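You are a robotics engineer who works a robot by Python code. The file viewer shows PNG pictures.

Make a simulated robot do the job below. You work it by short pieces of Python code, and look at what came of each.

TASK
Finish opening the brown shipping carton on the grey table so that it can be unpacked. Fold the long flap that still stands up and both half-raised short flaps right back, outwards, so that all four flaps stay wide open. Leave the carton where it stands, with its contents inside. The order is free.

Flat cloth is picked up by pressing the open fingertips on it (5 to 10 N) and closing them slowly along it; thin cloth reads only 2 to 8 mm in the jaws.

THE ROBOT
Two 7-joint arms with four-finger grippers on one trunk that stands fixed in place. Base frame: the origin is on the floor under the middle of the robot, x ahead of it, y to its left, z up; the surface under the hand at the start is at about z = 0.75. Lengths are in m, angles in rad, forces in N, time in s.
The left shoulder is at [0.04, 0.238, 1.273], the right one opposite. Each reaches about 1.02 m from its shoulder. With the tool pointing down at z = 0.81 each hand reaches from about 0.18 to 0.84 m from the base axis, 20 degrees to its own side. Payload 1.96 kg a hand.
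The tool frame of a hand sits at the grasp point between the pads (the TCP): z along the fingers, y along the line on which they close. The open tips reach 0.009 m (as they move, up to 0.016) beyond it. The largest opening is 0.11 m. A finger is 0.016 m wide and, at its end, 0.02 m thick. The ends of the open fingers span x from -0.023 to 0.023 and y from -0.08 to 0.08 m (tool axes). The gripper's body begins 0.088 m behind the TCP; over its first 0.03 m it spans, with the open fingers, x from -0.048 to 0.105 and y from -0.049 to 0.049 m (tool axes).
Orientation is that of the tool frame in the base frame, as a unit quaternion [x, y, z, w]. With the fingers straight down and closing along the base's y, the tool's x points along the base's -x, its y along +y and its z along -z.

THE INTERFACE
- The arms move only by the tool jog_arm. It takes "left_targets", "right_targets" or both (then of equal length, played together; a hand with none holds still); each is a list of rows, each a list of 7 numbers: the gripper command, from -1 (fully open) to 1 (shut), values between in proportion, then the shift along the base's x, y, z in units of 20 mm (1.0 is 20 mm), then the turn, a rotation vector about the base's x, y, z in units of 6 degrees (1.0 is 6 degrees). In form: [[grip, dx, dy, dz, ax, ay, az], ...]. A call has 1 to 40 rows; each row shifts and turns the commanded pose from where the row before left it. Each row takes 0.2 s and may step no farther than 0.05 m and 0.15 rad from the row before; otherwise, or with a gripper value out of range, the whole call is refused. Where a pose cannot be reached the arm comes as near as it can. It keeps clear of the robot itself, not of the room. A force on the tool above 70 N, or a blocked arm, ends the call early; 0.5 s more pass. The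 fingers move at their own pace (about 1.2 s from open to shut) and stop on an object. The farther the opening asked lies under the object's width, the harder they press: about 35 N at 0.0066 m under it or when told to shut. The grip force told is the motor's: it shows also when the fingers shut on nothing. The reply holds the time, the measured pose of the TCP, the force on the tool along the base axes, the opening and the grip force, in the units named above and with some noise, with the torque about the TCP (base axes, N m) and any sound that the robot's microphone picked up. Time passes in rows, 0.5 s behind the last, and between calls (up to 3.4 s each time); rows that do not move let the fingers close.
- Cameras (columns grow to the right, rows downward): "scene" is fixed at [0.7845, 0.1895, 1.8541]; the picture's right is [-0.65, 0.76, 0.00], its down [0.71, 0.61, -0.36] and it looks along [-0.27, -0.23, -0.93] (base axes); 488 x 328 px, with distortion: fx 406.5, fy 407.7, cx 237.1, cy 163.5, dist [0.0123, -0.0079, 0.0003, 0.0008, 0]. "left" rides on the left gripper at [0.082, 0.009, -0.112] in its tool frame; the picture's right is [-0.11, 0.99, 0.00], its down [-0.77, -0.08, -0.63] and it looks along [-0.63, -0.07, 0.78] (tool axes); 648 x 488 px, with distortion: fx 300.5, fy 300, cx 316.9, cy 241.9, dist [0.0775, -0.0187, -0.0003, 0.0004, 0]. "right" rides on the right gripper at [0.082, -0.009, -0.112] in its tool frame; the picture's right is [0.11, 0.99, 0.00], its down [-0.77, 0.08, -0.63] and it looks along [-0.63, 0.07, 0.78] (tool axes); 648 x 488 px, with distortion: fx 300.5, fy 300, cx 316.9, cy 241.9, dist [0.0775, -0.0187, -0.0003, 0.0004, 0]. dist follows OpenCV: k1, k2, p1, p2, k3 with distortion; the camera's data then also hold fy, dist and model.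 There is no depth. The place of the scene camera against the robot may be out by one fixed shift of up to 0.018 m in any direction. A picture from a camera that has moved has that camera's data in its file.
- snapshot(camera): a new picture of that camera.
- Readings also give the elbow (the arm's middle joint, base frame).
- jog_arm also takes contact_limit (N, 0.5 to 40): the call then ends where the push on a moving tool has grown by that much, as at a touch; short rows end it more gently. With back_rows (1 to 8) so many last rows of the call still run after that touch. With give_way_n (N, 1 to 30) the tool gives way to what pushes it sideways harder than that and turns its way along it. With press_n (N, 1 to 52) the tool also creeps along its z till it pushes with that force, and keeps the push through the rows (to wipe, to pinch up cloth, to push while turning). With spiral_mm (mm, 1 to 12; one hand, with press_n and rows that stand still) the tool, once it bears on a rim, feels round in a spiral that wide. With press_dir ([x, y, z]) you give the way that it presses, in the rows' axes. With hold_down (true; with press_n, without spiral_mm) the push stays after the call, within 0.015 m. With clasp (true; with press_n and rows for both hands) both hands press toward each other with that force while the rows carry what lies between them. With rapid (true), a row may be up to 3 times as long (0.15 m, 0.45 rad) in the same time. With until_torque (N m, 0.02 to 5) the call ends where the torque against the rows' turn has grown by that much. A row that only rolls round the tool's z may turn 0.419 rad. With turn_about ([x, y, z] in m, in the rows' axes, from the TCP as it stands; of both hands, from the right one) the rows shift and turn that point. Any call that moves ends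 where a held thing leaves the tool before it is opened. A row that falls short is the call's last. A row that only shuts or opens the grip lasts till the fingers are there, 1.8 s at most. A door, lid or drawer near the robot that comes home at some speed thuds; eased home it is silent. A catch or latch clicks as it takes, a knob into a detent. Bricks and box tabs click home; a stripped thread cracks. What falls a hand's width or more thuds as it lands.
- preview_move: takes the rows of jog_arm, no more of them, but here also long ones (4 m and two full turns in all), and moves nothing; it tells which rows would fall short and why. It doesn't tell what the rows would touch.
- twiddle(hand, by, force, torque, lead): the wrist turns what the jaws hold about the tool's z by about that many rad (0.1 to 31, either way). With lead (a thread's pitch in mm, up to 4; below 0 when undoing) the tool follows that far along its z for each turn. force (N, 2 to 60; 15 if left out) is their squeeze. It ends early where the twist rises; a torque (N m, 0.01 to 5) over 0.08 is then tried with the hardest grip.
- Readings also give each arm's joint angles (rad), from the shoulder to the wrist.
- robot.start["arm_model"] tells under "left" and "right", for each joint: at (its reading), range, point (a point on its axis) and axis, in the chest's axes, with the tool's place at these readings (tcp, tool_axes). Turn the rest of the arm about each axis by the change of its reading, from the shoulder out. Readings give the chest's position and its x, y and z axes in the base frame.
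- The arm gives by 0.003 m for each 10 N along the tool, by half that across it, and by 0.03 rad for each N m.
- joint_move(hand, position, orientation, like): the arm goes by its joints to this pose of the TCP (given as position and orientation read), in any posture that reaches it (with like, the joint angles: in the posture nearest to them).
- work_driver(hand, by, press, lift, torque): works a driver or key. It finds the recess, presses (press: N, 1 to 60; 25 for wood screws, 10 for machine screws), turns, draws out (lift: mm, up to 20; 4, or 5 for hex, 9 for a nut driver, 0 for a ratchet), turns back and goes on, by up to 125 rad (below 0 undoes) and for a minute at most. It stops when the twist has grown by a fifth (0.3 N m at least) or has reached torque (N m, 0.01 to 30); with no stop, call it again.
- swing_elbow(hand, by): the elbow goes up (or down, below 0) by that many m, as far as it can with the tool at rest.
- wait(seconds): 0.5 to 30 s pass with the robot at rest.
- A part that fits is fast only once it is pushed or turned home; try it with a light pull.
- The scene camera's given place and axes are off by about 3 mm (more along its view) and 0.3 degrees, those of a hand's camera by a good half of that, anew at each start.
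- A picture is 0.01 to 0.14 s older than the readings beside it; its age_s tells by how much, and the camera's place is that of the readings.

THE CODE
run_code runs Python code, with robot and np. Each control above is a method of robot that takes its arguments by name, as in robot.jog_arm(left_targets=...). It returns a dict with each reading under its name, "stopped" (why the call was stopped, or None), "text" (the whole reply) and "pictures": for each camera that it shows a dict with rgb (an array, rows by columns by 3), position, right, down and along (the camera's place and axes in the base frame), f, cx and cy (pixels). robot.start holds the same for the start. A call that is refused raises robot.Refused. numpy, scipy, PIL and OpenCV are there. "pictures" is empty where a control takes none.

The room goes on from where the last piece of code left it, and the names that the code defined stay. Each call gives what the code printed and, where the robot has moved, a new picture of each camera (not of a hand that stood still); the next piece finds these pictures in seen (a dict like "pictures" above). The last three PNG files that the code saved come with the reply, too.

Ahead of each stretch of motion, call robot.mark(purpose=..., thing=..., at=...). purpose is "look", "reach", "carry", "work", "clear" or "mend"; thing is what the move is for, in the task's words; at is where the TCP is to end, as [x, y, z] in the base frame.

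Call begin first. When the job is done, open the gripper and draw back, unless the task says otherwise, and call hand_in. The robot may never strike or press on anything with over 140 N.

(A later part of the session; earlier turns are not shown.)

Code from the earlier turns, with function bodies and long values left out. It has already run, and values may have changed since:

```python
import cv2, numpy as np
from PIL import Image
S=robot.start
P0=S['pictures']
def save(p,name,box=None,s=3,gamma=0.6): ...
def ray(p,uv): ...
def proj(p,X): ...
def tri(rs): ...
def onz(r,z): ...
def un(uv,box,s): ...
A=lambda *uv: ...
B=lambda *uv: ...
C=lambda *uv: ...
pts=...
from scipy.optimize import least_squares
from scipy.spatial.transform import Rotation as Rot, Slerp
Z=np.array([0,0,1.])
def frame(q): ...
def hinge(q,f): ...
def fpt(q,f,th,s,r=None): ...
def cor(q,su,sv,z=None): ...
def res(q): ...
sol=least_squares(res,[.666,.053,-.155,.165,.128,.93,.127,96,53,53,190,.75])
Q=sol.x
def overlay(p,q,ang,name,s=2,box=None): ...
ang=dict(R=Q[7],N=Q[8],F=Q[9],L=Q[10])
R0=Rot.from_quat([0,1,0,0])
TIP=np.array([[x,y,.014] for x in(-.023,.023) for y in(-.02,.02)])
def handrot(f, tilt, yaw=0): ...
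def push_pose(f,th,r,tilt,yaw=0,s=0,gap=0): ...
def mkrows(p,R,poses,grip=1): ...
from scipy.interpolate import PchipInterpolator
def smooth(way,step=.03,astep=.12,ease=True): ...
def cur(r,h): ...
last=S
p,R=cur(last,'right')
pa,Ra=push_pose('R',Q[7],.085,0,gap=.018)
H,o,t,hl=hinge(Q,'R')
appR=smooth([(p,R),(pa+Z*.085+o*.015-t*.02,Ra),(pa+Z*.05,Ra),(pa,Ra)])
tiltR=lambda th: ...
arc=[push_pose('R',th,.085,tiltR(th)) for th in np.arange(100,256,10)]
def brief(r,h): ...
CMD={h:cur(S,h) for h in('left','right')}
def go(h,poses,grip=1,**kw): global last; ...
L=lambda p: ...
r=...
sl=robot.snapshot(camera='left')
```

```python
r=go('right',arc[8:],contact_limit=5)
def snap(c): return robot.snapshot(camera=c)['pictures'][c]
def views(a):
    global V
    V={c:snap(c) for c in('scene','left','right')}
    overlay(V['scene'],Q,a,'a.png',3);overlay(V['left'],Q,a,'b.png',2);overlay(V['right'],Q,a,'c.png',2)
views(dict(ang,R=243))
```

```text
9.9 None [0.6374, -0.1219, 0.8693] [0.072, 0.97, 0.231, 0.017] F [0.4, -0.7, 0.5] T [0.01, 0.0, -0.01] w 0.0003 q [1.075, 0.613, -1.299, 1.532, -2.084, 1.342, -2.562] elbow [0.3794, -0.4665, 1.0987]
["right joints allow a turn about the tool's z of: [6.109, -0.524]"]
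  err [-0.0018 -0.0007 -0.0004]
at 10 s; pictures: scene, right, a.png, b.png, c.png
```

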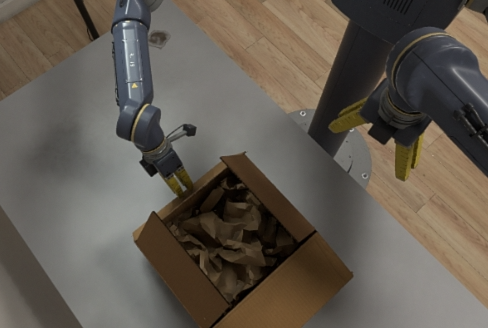

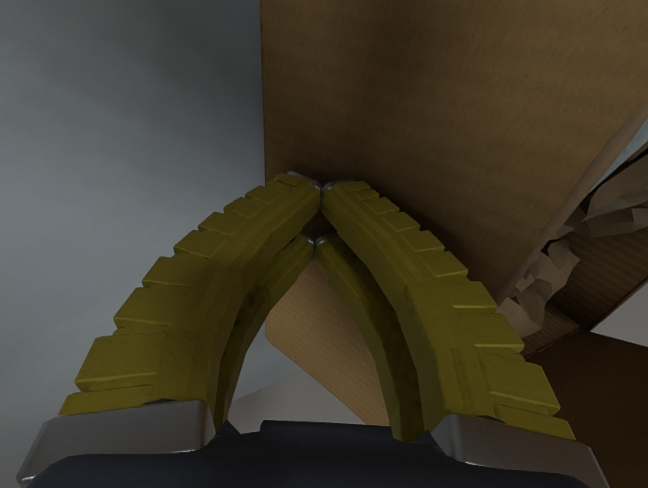

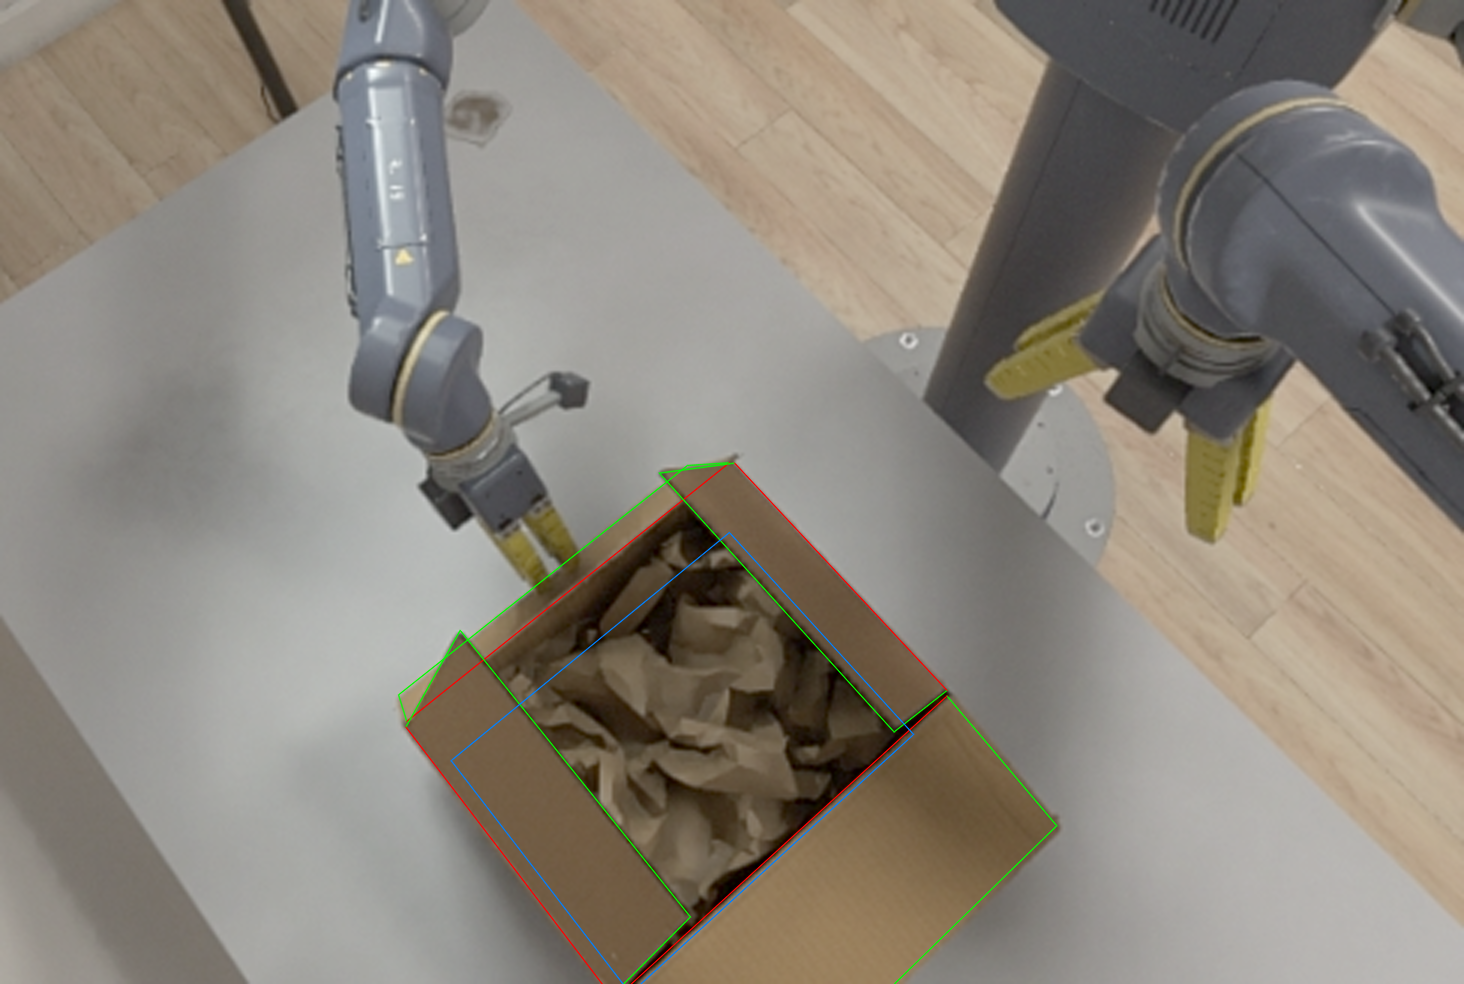

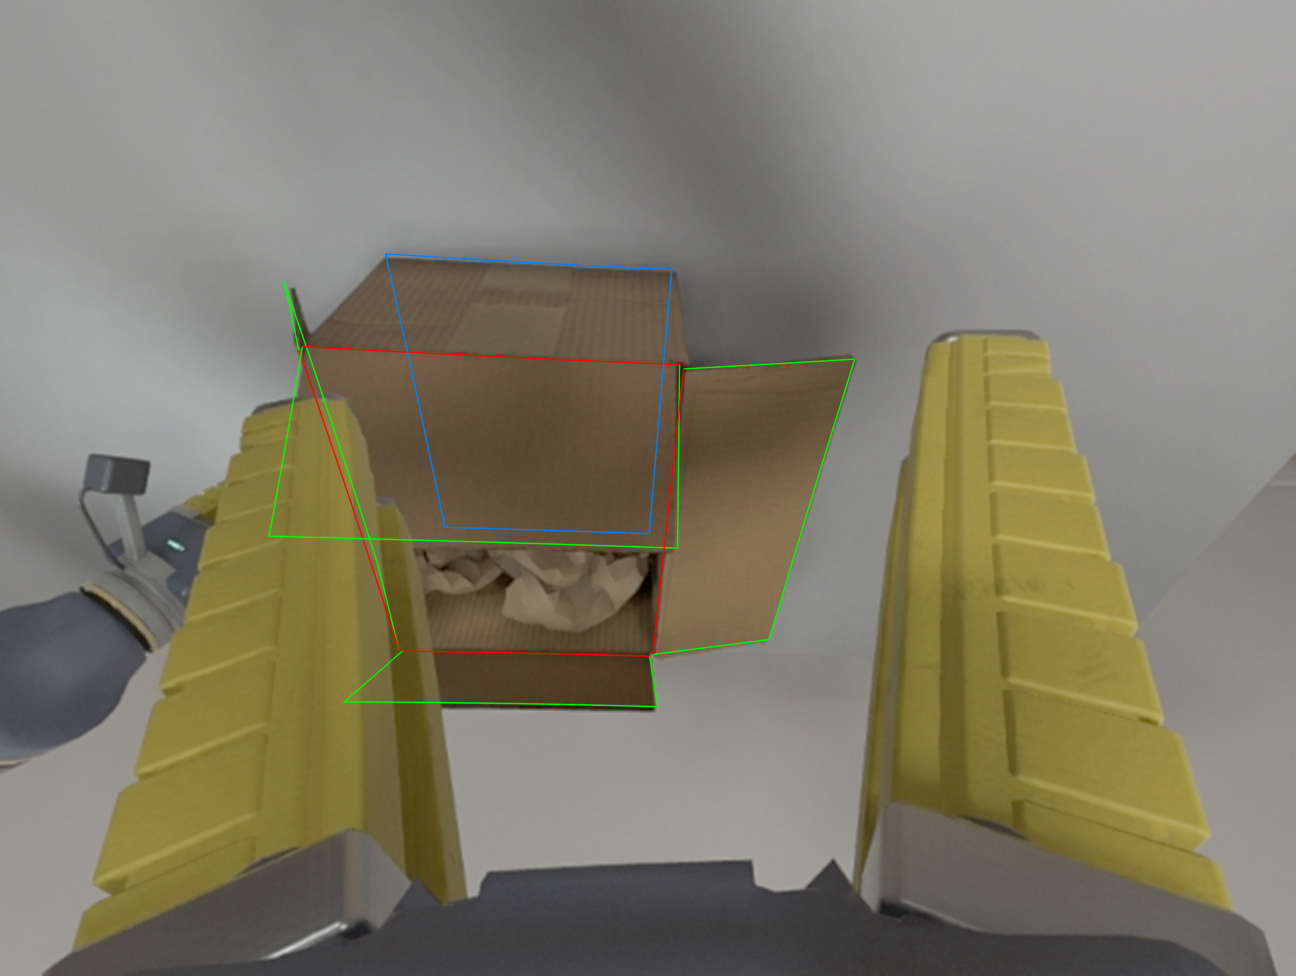

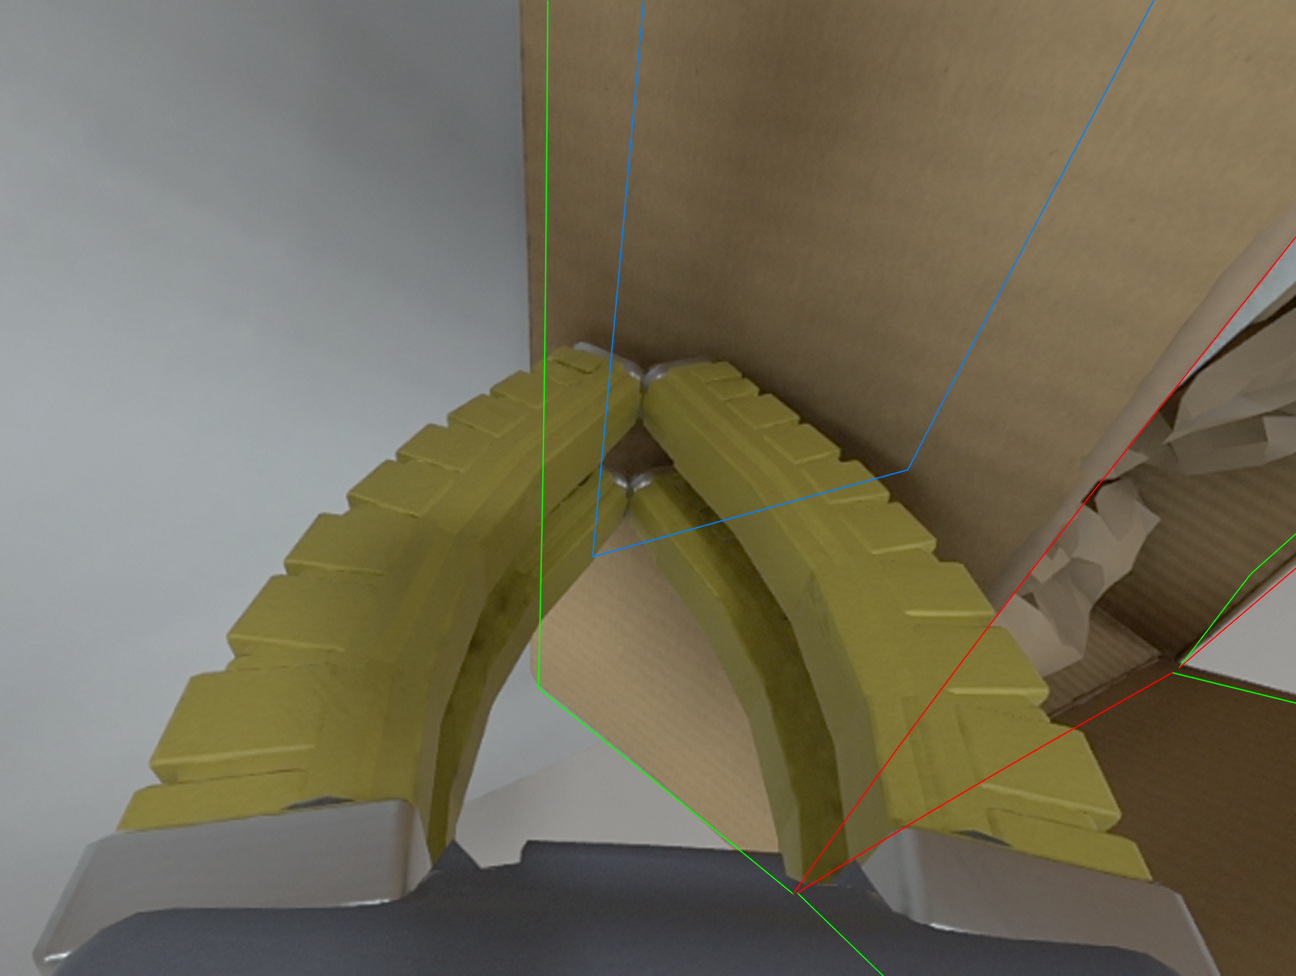

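```python
AM=S['arm_model'];CH=np.array(S['chest position'])
def fk(h,q,allp=False):
    m=AM[h];R=np.eye(3);t=np.zeros(3);P=[]
    for i in range(7):
        pt=np.array(m['point'][i]);ax=np.array(m['axis'][i]);ax=ax/np.linalg.norm(ax)
        P.append(R@pt+t+CH)
        Ri=Rot.from_rotvec(ax*(q[i]-m['at'][i])).as_matrix()
        t=t+R@(pt-Ri@pt);R=R@Ri
    p=R@np.array(m['tcp'])+t+CH;Rt=Rot.from_matrix(R@np.array(m['tool_axes']).T)
    return (p,Rt,P) if allp else (p,Rt)
def ik(h,p,R,q0):
    rg=np.array(AM[h]['range']);q0=np.clip(q0,rg[:,0]+.051,rg[:,1]-.051)
    def f(q):
        a,b=fk(h,q);return np.r_[a-p,.3*(b*R.inv()).as_rotvec(),.001*(q-q0)]
    s=least_squares(f,q0,bounds=(rg[:,0]+.05,rg[:,1]-.05));return s.x,np.linalg.norm(s.fun[:6])
qR=np.array(last['right_joint angles']);print(fk('right',qR)[0])
for s in (0,-.05,-.08):
  for tilt in (-10,-15,-20,-25):
    out=[]
    for th,r_ in ((180,.06),(210,.06),(240,.06)):
        p,R=push_pose('F',th,r_,tilt,0,s);q,e=ik('right',p,R,qR);out.append((round(e,3),round(q[3],2)))
    print(s,tilt,[(float(a),float(b)) for a,b in out],p,q)
```

```text
[ 0.6381 -0.1228  0.8691]
0 -10 [(0.052, 0.17), (0.055, 0.17), (0.051, 0.17)] [0.8759 0.0208 0.9054] [ 1.3916 -0.2411 -1.687   0.1709 -2.0202  1.3521 -2.9237]
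0 -15 [(0.038, 0.17), (0.041, 0.17), (0.038, 0.17)] [0.8752 0.0209 0.9054] [ 1.3806 -0.251  -1.6521  0.1709 -2.094   1.2939 -2.8726]
0 -20 [(0.024, 0.17), (0.028, 0.17), (0.025, 0.17)] [0.8745 0.021  0.9053] [ 1.3628 -0.2613 -1.5566  0.171  -2.2378  1.2422 -2.8198]
0 -25 [(0.011, 0.17), (0.016, 0.17), (0.012, 0.17)] [0.8736 0.0212 0.9049] [ 1.3501 -0.272  -1.5543  0.1715 -2.2934  1.1796 -2.7532]
-0.05 -10 [(0.035, 0.25), (0.038, 0.23), (0.034, 0.21)] [ 0.8683 -0.0286  0.9054] [ 1.4296 -0.1845 -2.0819  0.2067 -1.5976  1.3259 -2.952 ]
-0.05 -15 [(0.02, 0.19), (0.024, 0.17), (0.02, 0.17)] [ 0.8677 -0.0285  0.9054] [ 1.375  -0.1969 -1.5523  0.1712 -2.1815  1.3341 -2.9477]
-0.05 -20 [(0.006, 0.17), (0.01, 0.17), (0.006, 0.17)] [ 0.8669 -0.0284  0.9053] [ 1.3619 -0.2065 -1.5104  0.1724 -2.2622  1.2727 -2.8921]
-0.05 -25 [(0.0, 0.48), (0.0, 0.37), (0.0, 0.46)] [ 0.866  -0.0283  0.9049] [ 1.3487 -0.091  -1.5515  0.4594 -2.376   1.2631 -2.6713]
-0.08 -10 [(0.027, 0.31), (0.029, 0.28), (0.025, 0.26)] [ 0.8638 -0.0583  0.9054] [ 1.4432 -0.132  -2.0974  0.2618 -1.5831  1.3239 -2.952 ]
-0.08 -15 [(0.011, 0.25), (0.014, 0.22), (0.01, 0.2)] [ 0.8631 -0.0582  0.9054] [ 1.415  -0.1597 -2.0054  0.1985 -1.6987  1.2901 -2.952 ]
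-0.08 -20 [(0.0, 0.4), (0.0, 0.22), (0.0, 0.39)] [ 0.8623 -0.0581  0.9053] [ 1.3594 -0.0765 -1.5272  0.3912 -2.3032  1.3235 -2.8167]
-0.08 -25 [(0.0, 0.65), (0.0, 0.58), (0.0, 0.63)] [ 0.8614 -0.0579  0.9049] [ 1.3477  0.0184 -1.5575  0.6298 -2.4104  1.2942 -2.6193]
at 10 s; pictures: none, as the robot has not moved
```

```python
H,o,t,hl=hinge(Q,'R')
pv=H+o*.055+Z*.09+t*.01
rel=smooth([CMD['right'],push_pose('R',215,.085,20),push_pose('R',180,.082,11),(pv,handrot('R',0))],step=.022,astep=.1)
robot.mark(purpose='clear',thing='long flap that still stands up',at=L(pv))
r=go('right',rel)
views(dict(ang,R=200))
```

```text
12.1 None [0.6462, -0.1281, 1.0216] [0.076, 0.997, 0.002, 0.002] F [-1.0, 0.7, -0.1] T [-0.02, 0.01, -0.01] w 0.0003 q [1.532, 0.475, -1.571, 1.531, -2.206, 1.88, -2.531] elbow [0.451, -0.4117, 1.2564]
["right joints allow a turn about the tool's z of: [5.934, -0.524]"]
  err [-0.0022 -0.0005 -0.0002]
at 12 s; pictures: scene, right, a.png, b.png, c.png
```

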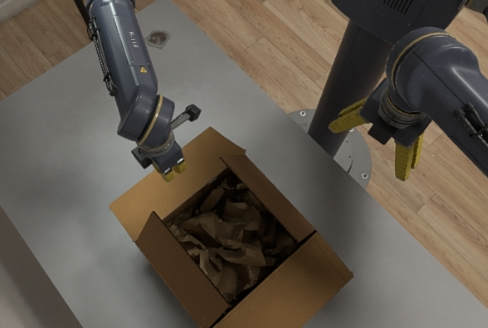

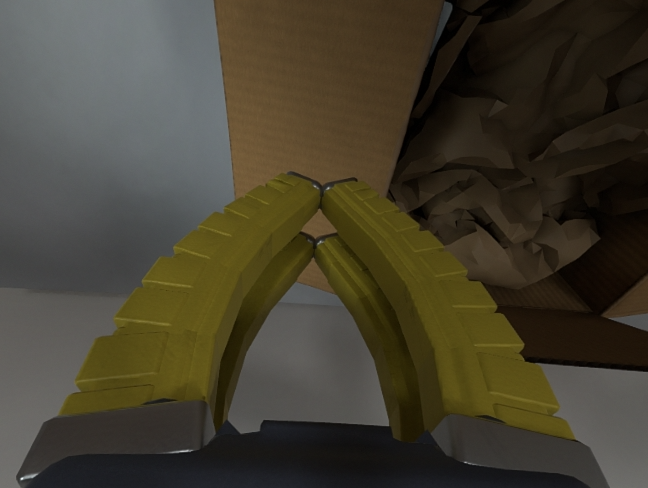

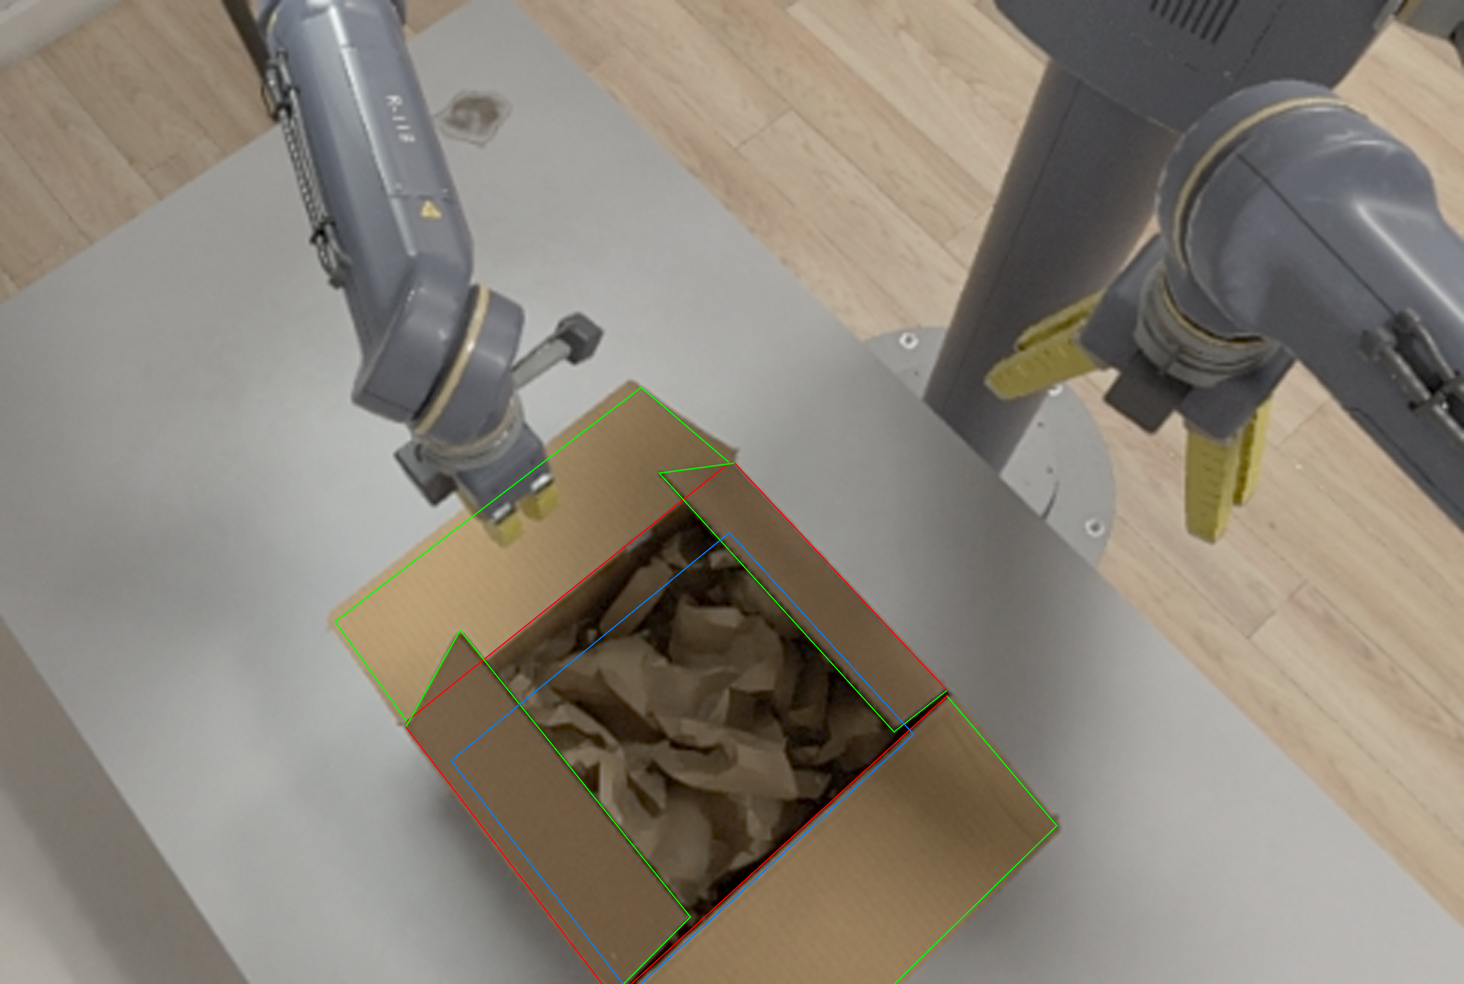

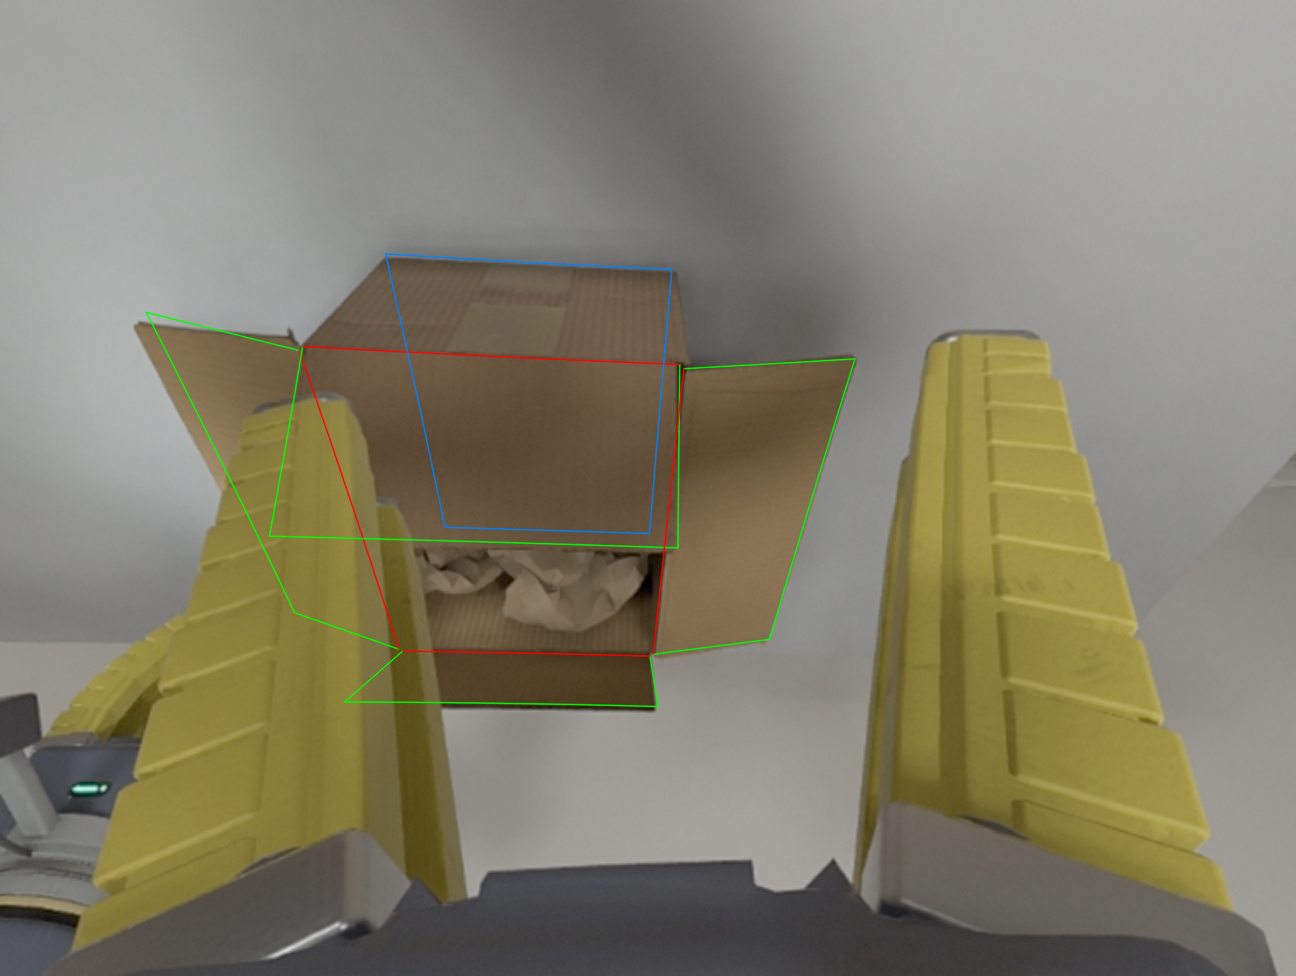

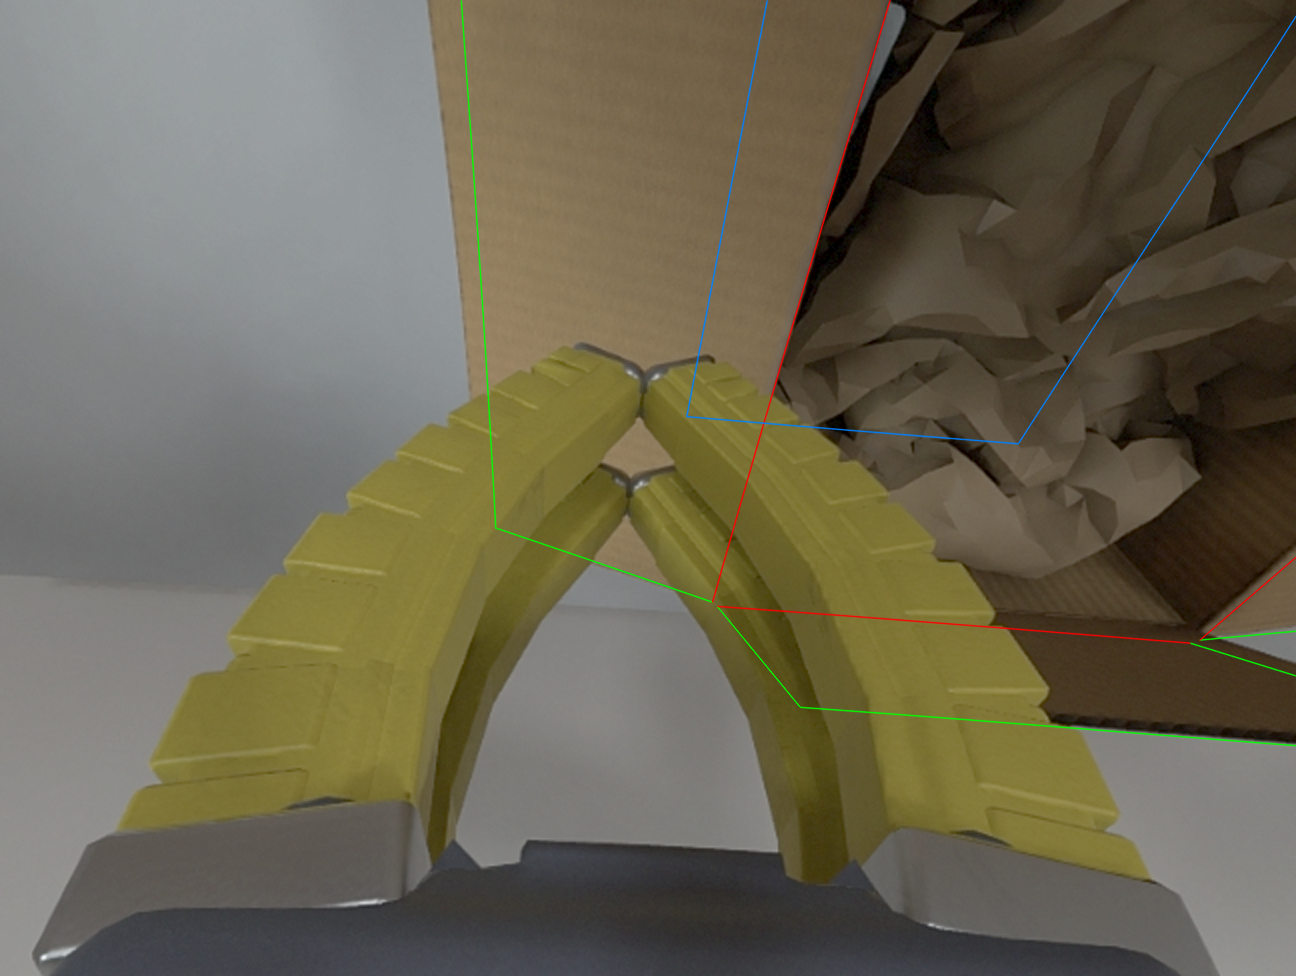

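```python
ang['R']=195
cB,uB,vB=frame(Q)
def handrot(f,tilt,yaw=0,lean=0):
    H,o,t,hl=hinge(Q,f)
    return Rot.from_rotvec(uB*np.radians(lean))*Rot.from_rotvec(np.cross(Z,o)*np.radians(tilt))*Rot.from_rotvec(Z*(Q[2]+np.radians(yaw)))*R0
TIP=np.array([[x,y,.010] for x in(-.023,.023) for y in(-.014,.014)])
def push_pose(f,th,r,tilt,yaw=0,s=0,gap=0,lean=0):
    H,o,t,hl=hinge(Q,f);a=np.radians(th);R=handrot(f,tilt,yaw,lean)
    e=-np.cos(a)*o+np.sin(a)*Z;n=np.sin(a)*o+np.cos(a)*Z
    T=R.apply(TIP);cen=T.mean(0)
    return H+t*s+e*(r-cen@e)-n*((T@n).max()+.002+gap),R
box=lambda p:np.array([(p-cB)@uB,(p-cB)@vB,p[2]])
sF=-.055
def poseF(th): return push_pose('F',th,np.interp(th,[90,170],[.08,.06]),np.interp(th,[80,160],[-14,-19]),0,sF,lean=np.interp(th,[80,160],[12,20]))
thF=[80,95,110,125,140,155,170,185,200,215,228,240]
arcF=[poseF(th) for th in thF]
pF=cB+uB*.05+vB*sF+Z*1.015;RF=handrot('F',-10,0,8)
appF=smooth([CMD['right'],(cB+uB*.022+vB*(-.11)+Z*1.025,handrot('F',-5,0,4)),(pF,RF)])
lead=smooth([(pF,RF),arcF[0]],step=.018,ease=False)[:-1]
q=np.array(last['right_joint angles'])
for p,R in appF+lead+arcF:
    q,e=ik('right',p,R,q)
    print(box(p),'cam',box(p+R.apply([.105,-.02,-.088])),round(e,4),q.round(2))
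print(robot.preview_move(right_targets=mkrows(*CMD['right'],appF+lead+arcF))['text'])
```

```text
[ 0.0107 -0.1672  1.0233] cam [-0.0958 -0.1883  1.1093] 0.0 [ 1.53  0.45 -1.56  1.52 -2.21  1.87 -2.51]
[ 0.0145 -0.1402  1.0247] cam [-0.0947 -0.1634  1.1067] 0.0 [ 1.52  0.41 -1.54  1.5  -2.23  1.84 -2.48]
[ 0.0207 -0.1145  1.025 ] cam [-0.0911 -0.1396  1.1027] 0.0 [ 1.51  0.37 -1.53  1.48 -2.25  1.81 -2.45]
[ 0.0296 -0.0899  1.0234] cam [-0.085  -0.1169  1.0962] 0.0 [ 1.5   0.33 -1.51  1.44 -2.28  1.77 -2.42]
[ 0.0425 -0.0664  1.0183] cam [-0.0749 -0.0949  1.0859] 0.0 [ 1.48  0.29 -1.5   1.39 -2.31  1.72 -2.4 ]
[ 0.05  -0.055  1.015] cam [-0.0687 -0.0843  1.08  ] 0.0 [ 1.47  0.27 -1.49  1.36 -2.32  1.7  -2.4 ]
[ 0.0646 -0.055   1.0151] cam [-0.055  -0.0849  1.0781] 0.0 [ 1.46  0.26 -1.48  1.32 -2.32  1.67 -2.42]
[ 0.0792 -0.055   1.0152] cam [-0.0413 -0.0855  1.0761] 0.0 [ 1.46  0.25 -1.47  1.27 -2.31  1.64 -2.44]
[ 0.0938 -0.055   1.0154] cam [-0.0276 -0.086   1.0741] 0.0 [ 1.45  0.24 -1.46  1.23 -2.31  1.62 -2.47]
[ 0.1085 -0.055   1.0155] cam [-0.0139 -0.0866  1.0721] 0.0 [ 1.45  0.23 -1.45  1.18 -2.31  1.59 -2.49]
[ 0.1231 -0.055   1.0156] cam [-0.0001 -0.087   1.0701] 0.0 [ 1.45  0.22 -1.44  1.13 -2.3   1.56 -2.52]
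[ 0.1449 -0.055   1.0217] cam [ 0.0207 -0.088   1.0734] 0.0 [ 1.45  0.2  -1.41  1.04 -2.28  1.53 -2.57]
[ 0.1667 -0.055   1.019 ] cam [ 0.0416 -0.0888  1.0679] 0.0 [ 1.44  0.18 -1.39  0.94 -2.26  1.48 -2.62]
[ 0.1871 -0.055   1.01  ] cam [ 0.0611 -0.0895  1.056 ] 0.0 [ 1.42  0.14 -1.36  0.84 -2.24  1.42 -2.68]
[ 0.2039 -0.055   0.9951] cam [ 0.0771 -0.09    1.0382] 0.0 [ 1.4   0.11 -1.33  0.74 -2.22  1.36 -2.72]
[ 0.2151 -0.055   0.9759] cam [ 0.0875 -0.0904  1.0161] 0.0 [ 1.37  0.09 -1.31  0.66 -2.21  1.29 -2.76]
[ 0.2185 -0.055   0.9608] cam [ 0.0906 -0.0906  1.    ] 0.0 [ 1.35  0.07 -1.29  0.62 -2.2   1.25 -2.78]
[ 0.2223 -0.055   0.951 ] cam [ 0.0944 -0.0906  0.9903] 0.0 [ 1.34  0.05 -1.28  0.55 -2.19  1.23 -2.81]
[ 0.2246 -0.055   0.9394] cam [ 0.0966 -0.0906  0.9787] 0.0 [ 1.33  0.02 -1.27  0.5  -2.17  1.21 -2.84]
[ 0.2242 -0.055   0.926 ] cam [ 0.0962 -0.0906  0.9652] 0.0 [ 1.32  0.01 -1.27  0.46 -2.17  1.19 -2.86]
[ 0.2207 -0.055   0.9135] cam [ 0.0928 -0.0906  0.9527] 0.0 [ 1.3   0.02 -1.27  0.48 -2.17  1.17 -2.85]
[ 0.2143 -0.055   0.9021] cam [ 0.0864 -0.0906  0.9413] 0.0 [ 1.28  0.04 -1.28  0.53 -2.19  1.16 -2.81]
every row is in reach
at 12 s; pictures: scene
```

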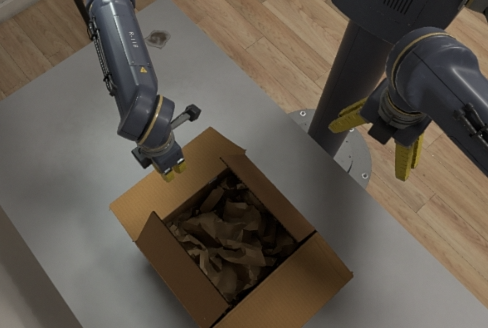

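```python
robot.mark(purpose='reach',thing='far half-raised short flap',at=L(pF))
r=go('right',appF)
if not r['stopped']:
    robot.mark(purpose='work',thing='far half-raised short flap',at=L(arcF[-1][0]))
    r=go('right',lead+arcF[:8])
views(dict(ang,F=185))
```

```text
13.6 None [0.707, -0.0083, 1.0143] [0.081, 0.991, 0.064, 0.087] F [-0.3, 0.0, -0.6] T [-0.04, 0.02, 0.0] w 0.0003 q [1.464, 0.262, -1.487, 1.351, -2.314, 1.7, -2.407] elbow [0.4743, -0.3201, 1.229]
["right joints allow a turn about the tool's z of: [5.76, -0.698]"]
  err [-0.      0.0007 -0.0007]
16.4 None [0.8763, -0.0351, 0.9525] [0.101, 0.967, 0.159, 0.174] F [-0.6, -0.2, 0.9] T [0.02, 0.03, -0.02] w 0.0003 q [1.351, 0.049, -1.299, 0.55, -2.164, 1.232, -2.819] elbow [0.4737, -0.2288, 1.1836]
["right joints allow a turn about the tool's z of: [5.934, -0.175]"]
  err [-0.001  -0.      0.0015]
at 16 s; pictures: scene, right, a.png, b.png, c.png
```

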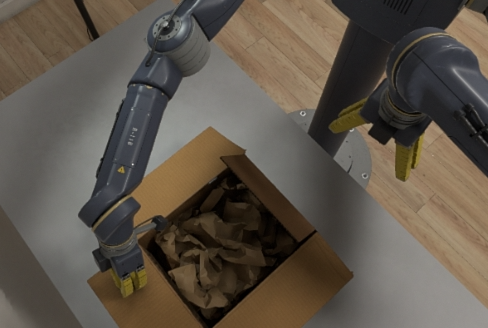

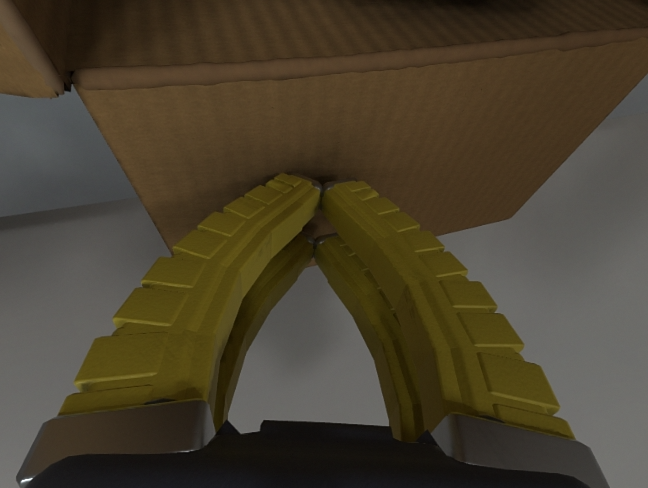

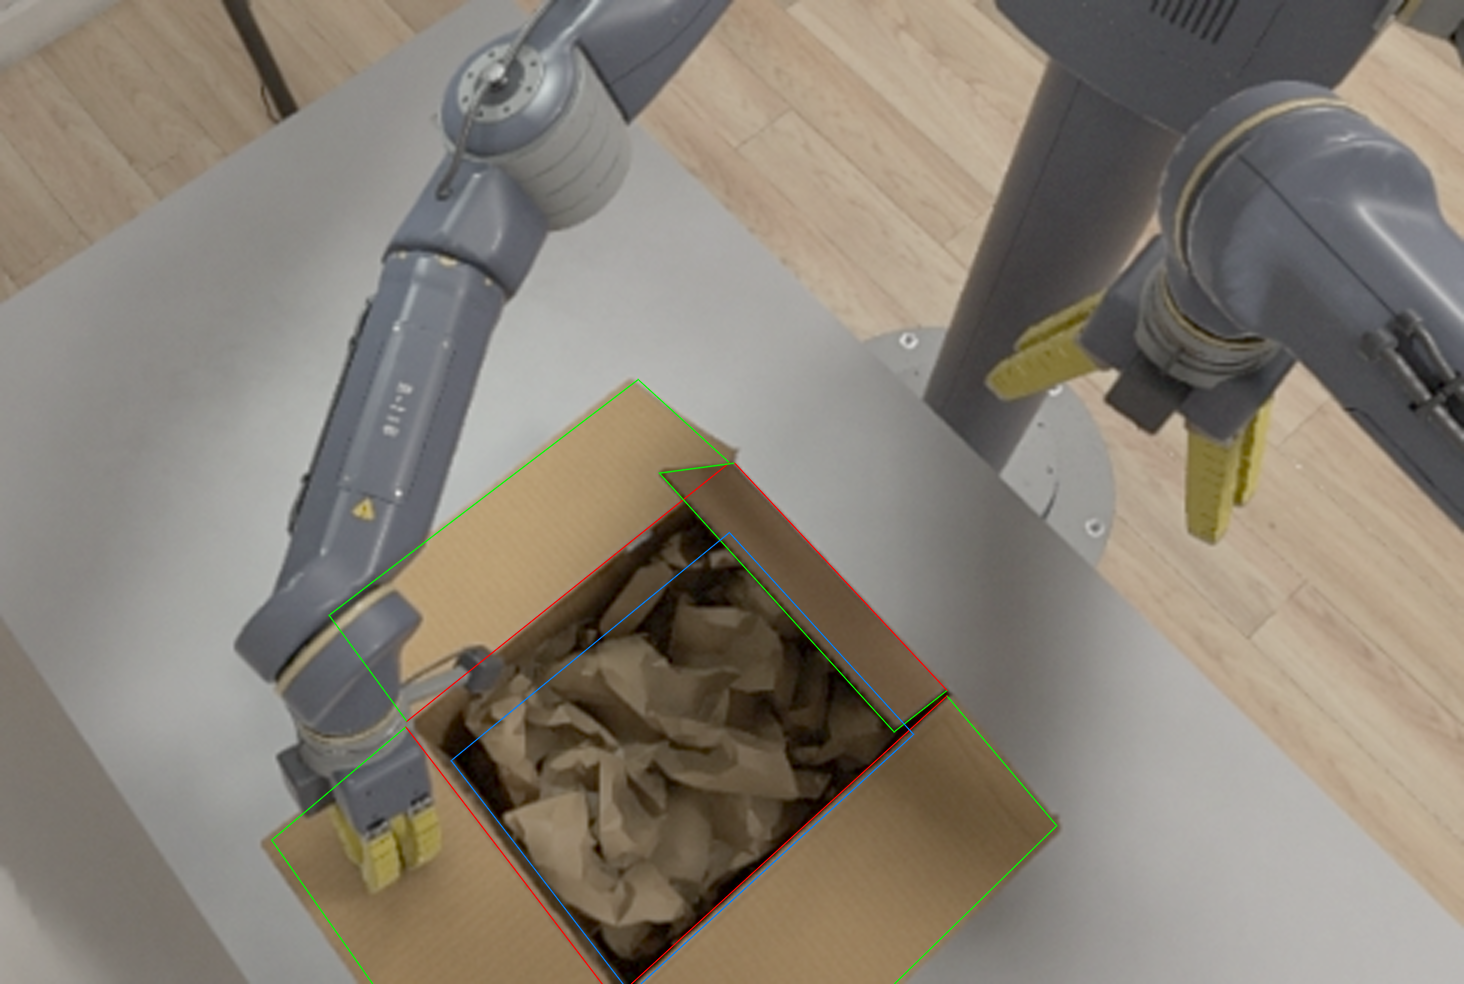

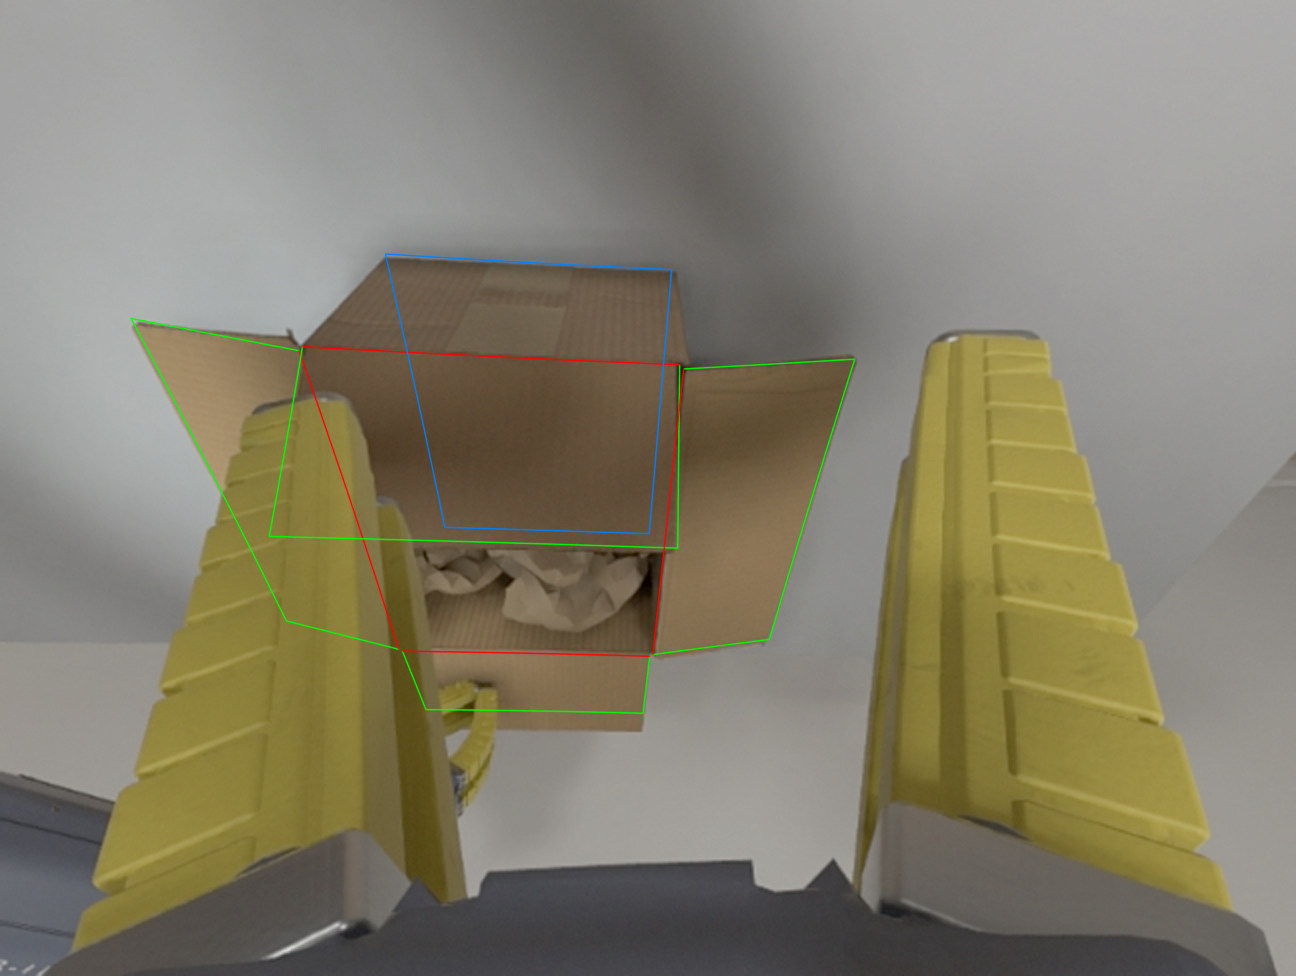

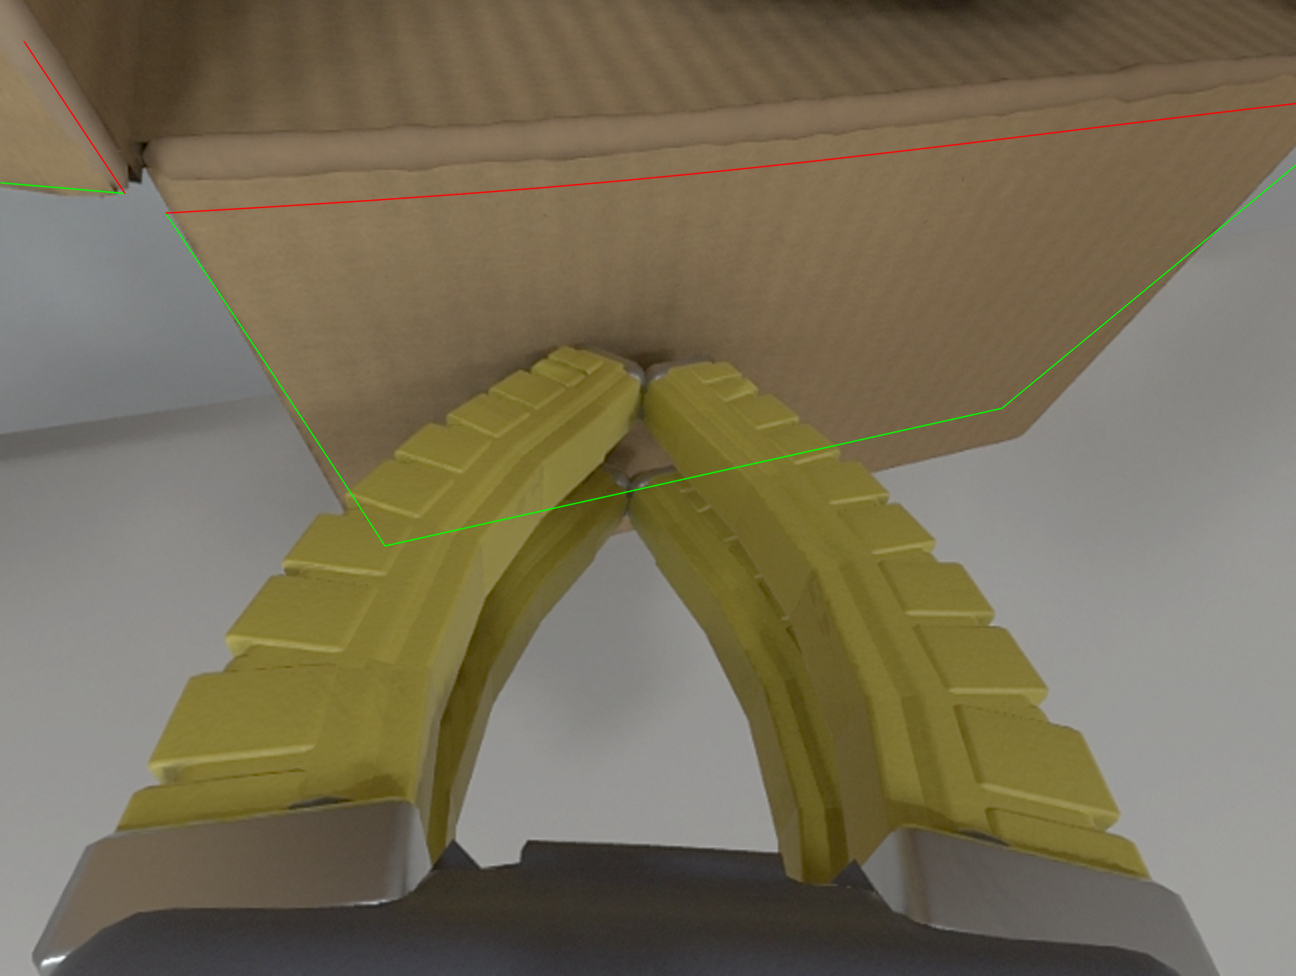

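```python
a_=lambda *uv: ray(V['scene'],un(uv,(0,0),3))
b_=lambda *uv: ray(V['left'],un(uv,(0,0),2))
c_=lambda *uv: ray(V['right'],un(uv,(0,0),2))
X,e=tri([b_(643,730),c_(1022,435)]);print('tipL',box(X),e)
def line2d(rs):
    A_=[];b=[]
    for o,d in rs:
        o2=box(o)[[0,2]];d2=np.array([d@uB,d[2]]);n=np.array([-d2[1],d2[0]]);n/=np.linalg.norm(n);A_.append(n);b.append(n@o2)
    x=np.linalg.lstsq(np.array(A_),np.array(b),rcond=None)[0];return x,np.array(A_)@x-b
print('crease',line2d([b_(540,652),c_(200,158),c_(700,125),c_(1100,86),a_(500,838)]))
print('tip',line2d([b_(560,729),c_(950,451),a_(300,900)]))
```

```text
tipL [0.291  0.1237 0.9371] [0.0027, 0.0027]
crease (array([0.1573, 0.9333]), array([-0.0019,  0.0007,  0.0014,  0.0014, -0.0019]))
tip (array([0.293 , 0.9362]), array([-0.0033,  0.0031,  0.0002]))
at 16 s; pictures: none, as the robot has not moved
```

```python
endF=[(p+(-uB*.004-Z*.003)*(i+1)/4,R) for i,(p,R) in enumerate(arcF[8:])]
r=go('right',endF,contact_limit=4)
views(dict(ang,F=240))
```

```text
18.9 None [0.8646, -0.0325, 0.8991] [0.101, 0.967, 0.158, 0.174] F [1.2, -0.2, 1.1] T [0.01, 0.01, 0.04] w 0.0003 q [1.279, 0.047, -1.309, 0.555, -2.169, 1.152, -2.786] elbow [0.4665, -0.2257, 1.1532]
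["right joints allow a turn about the tool's z of: [5.934, -0.175]"]
  err [-0.0009  0.0007  0.    ]
at 19 s; pictures: scene, right, a.png, b.png, c.png
```

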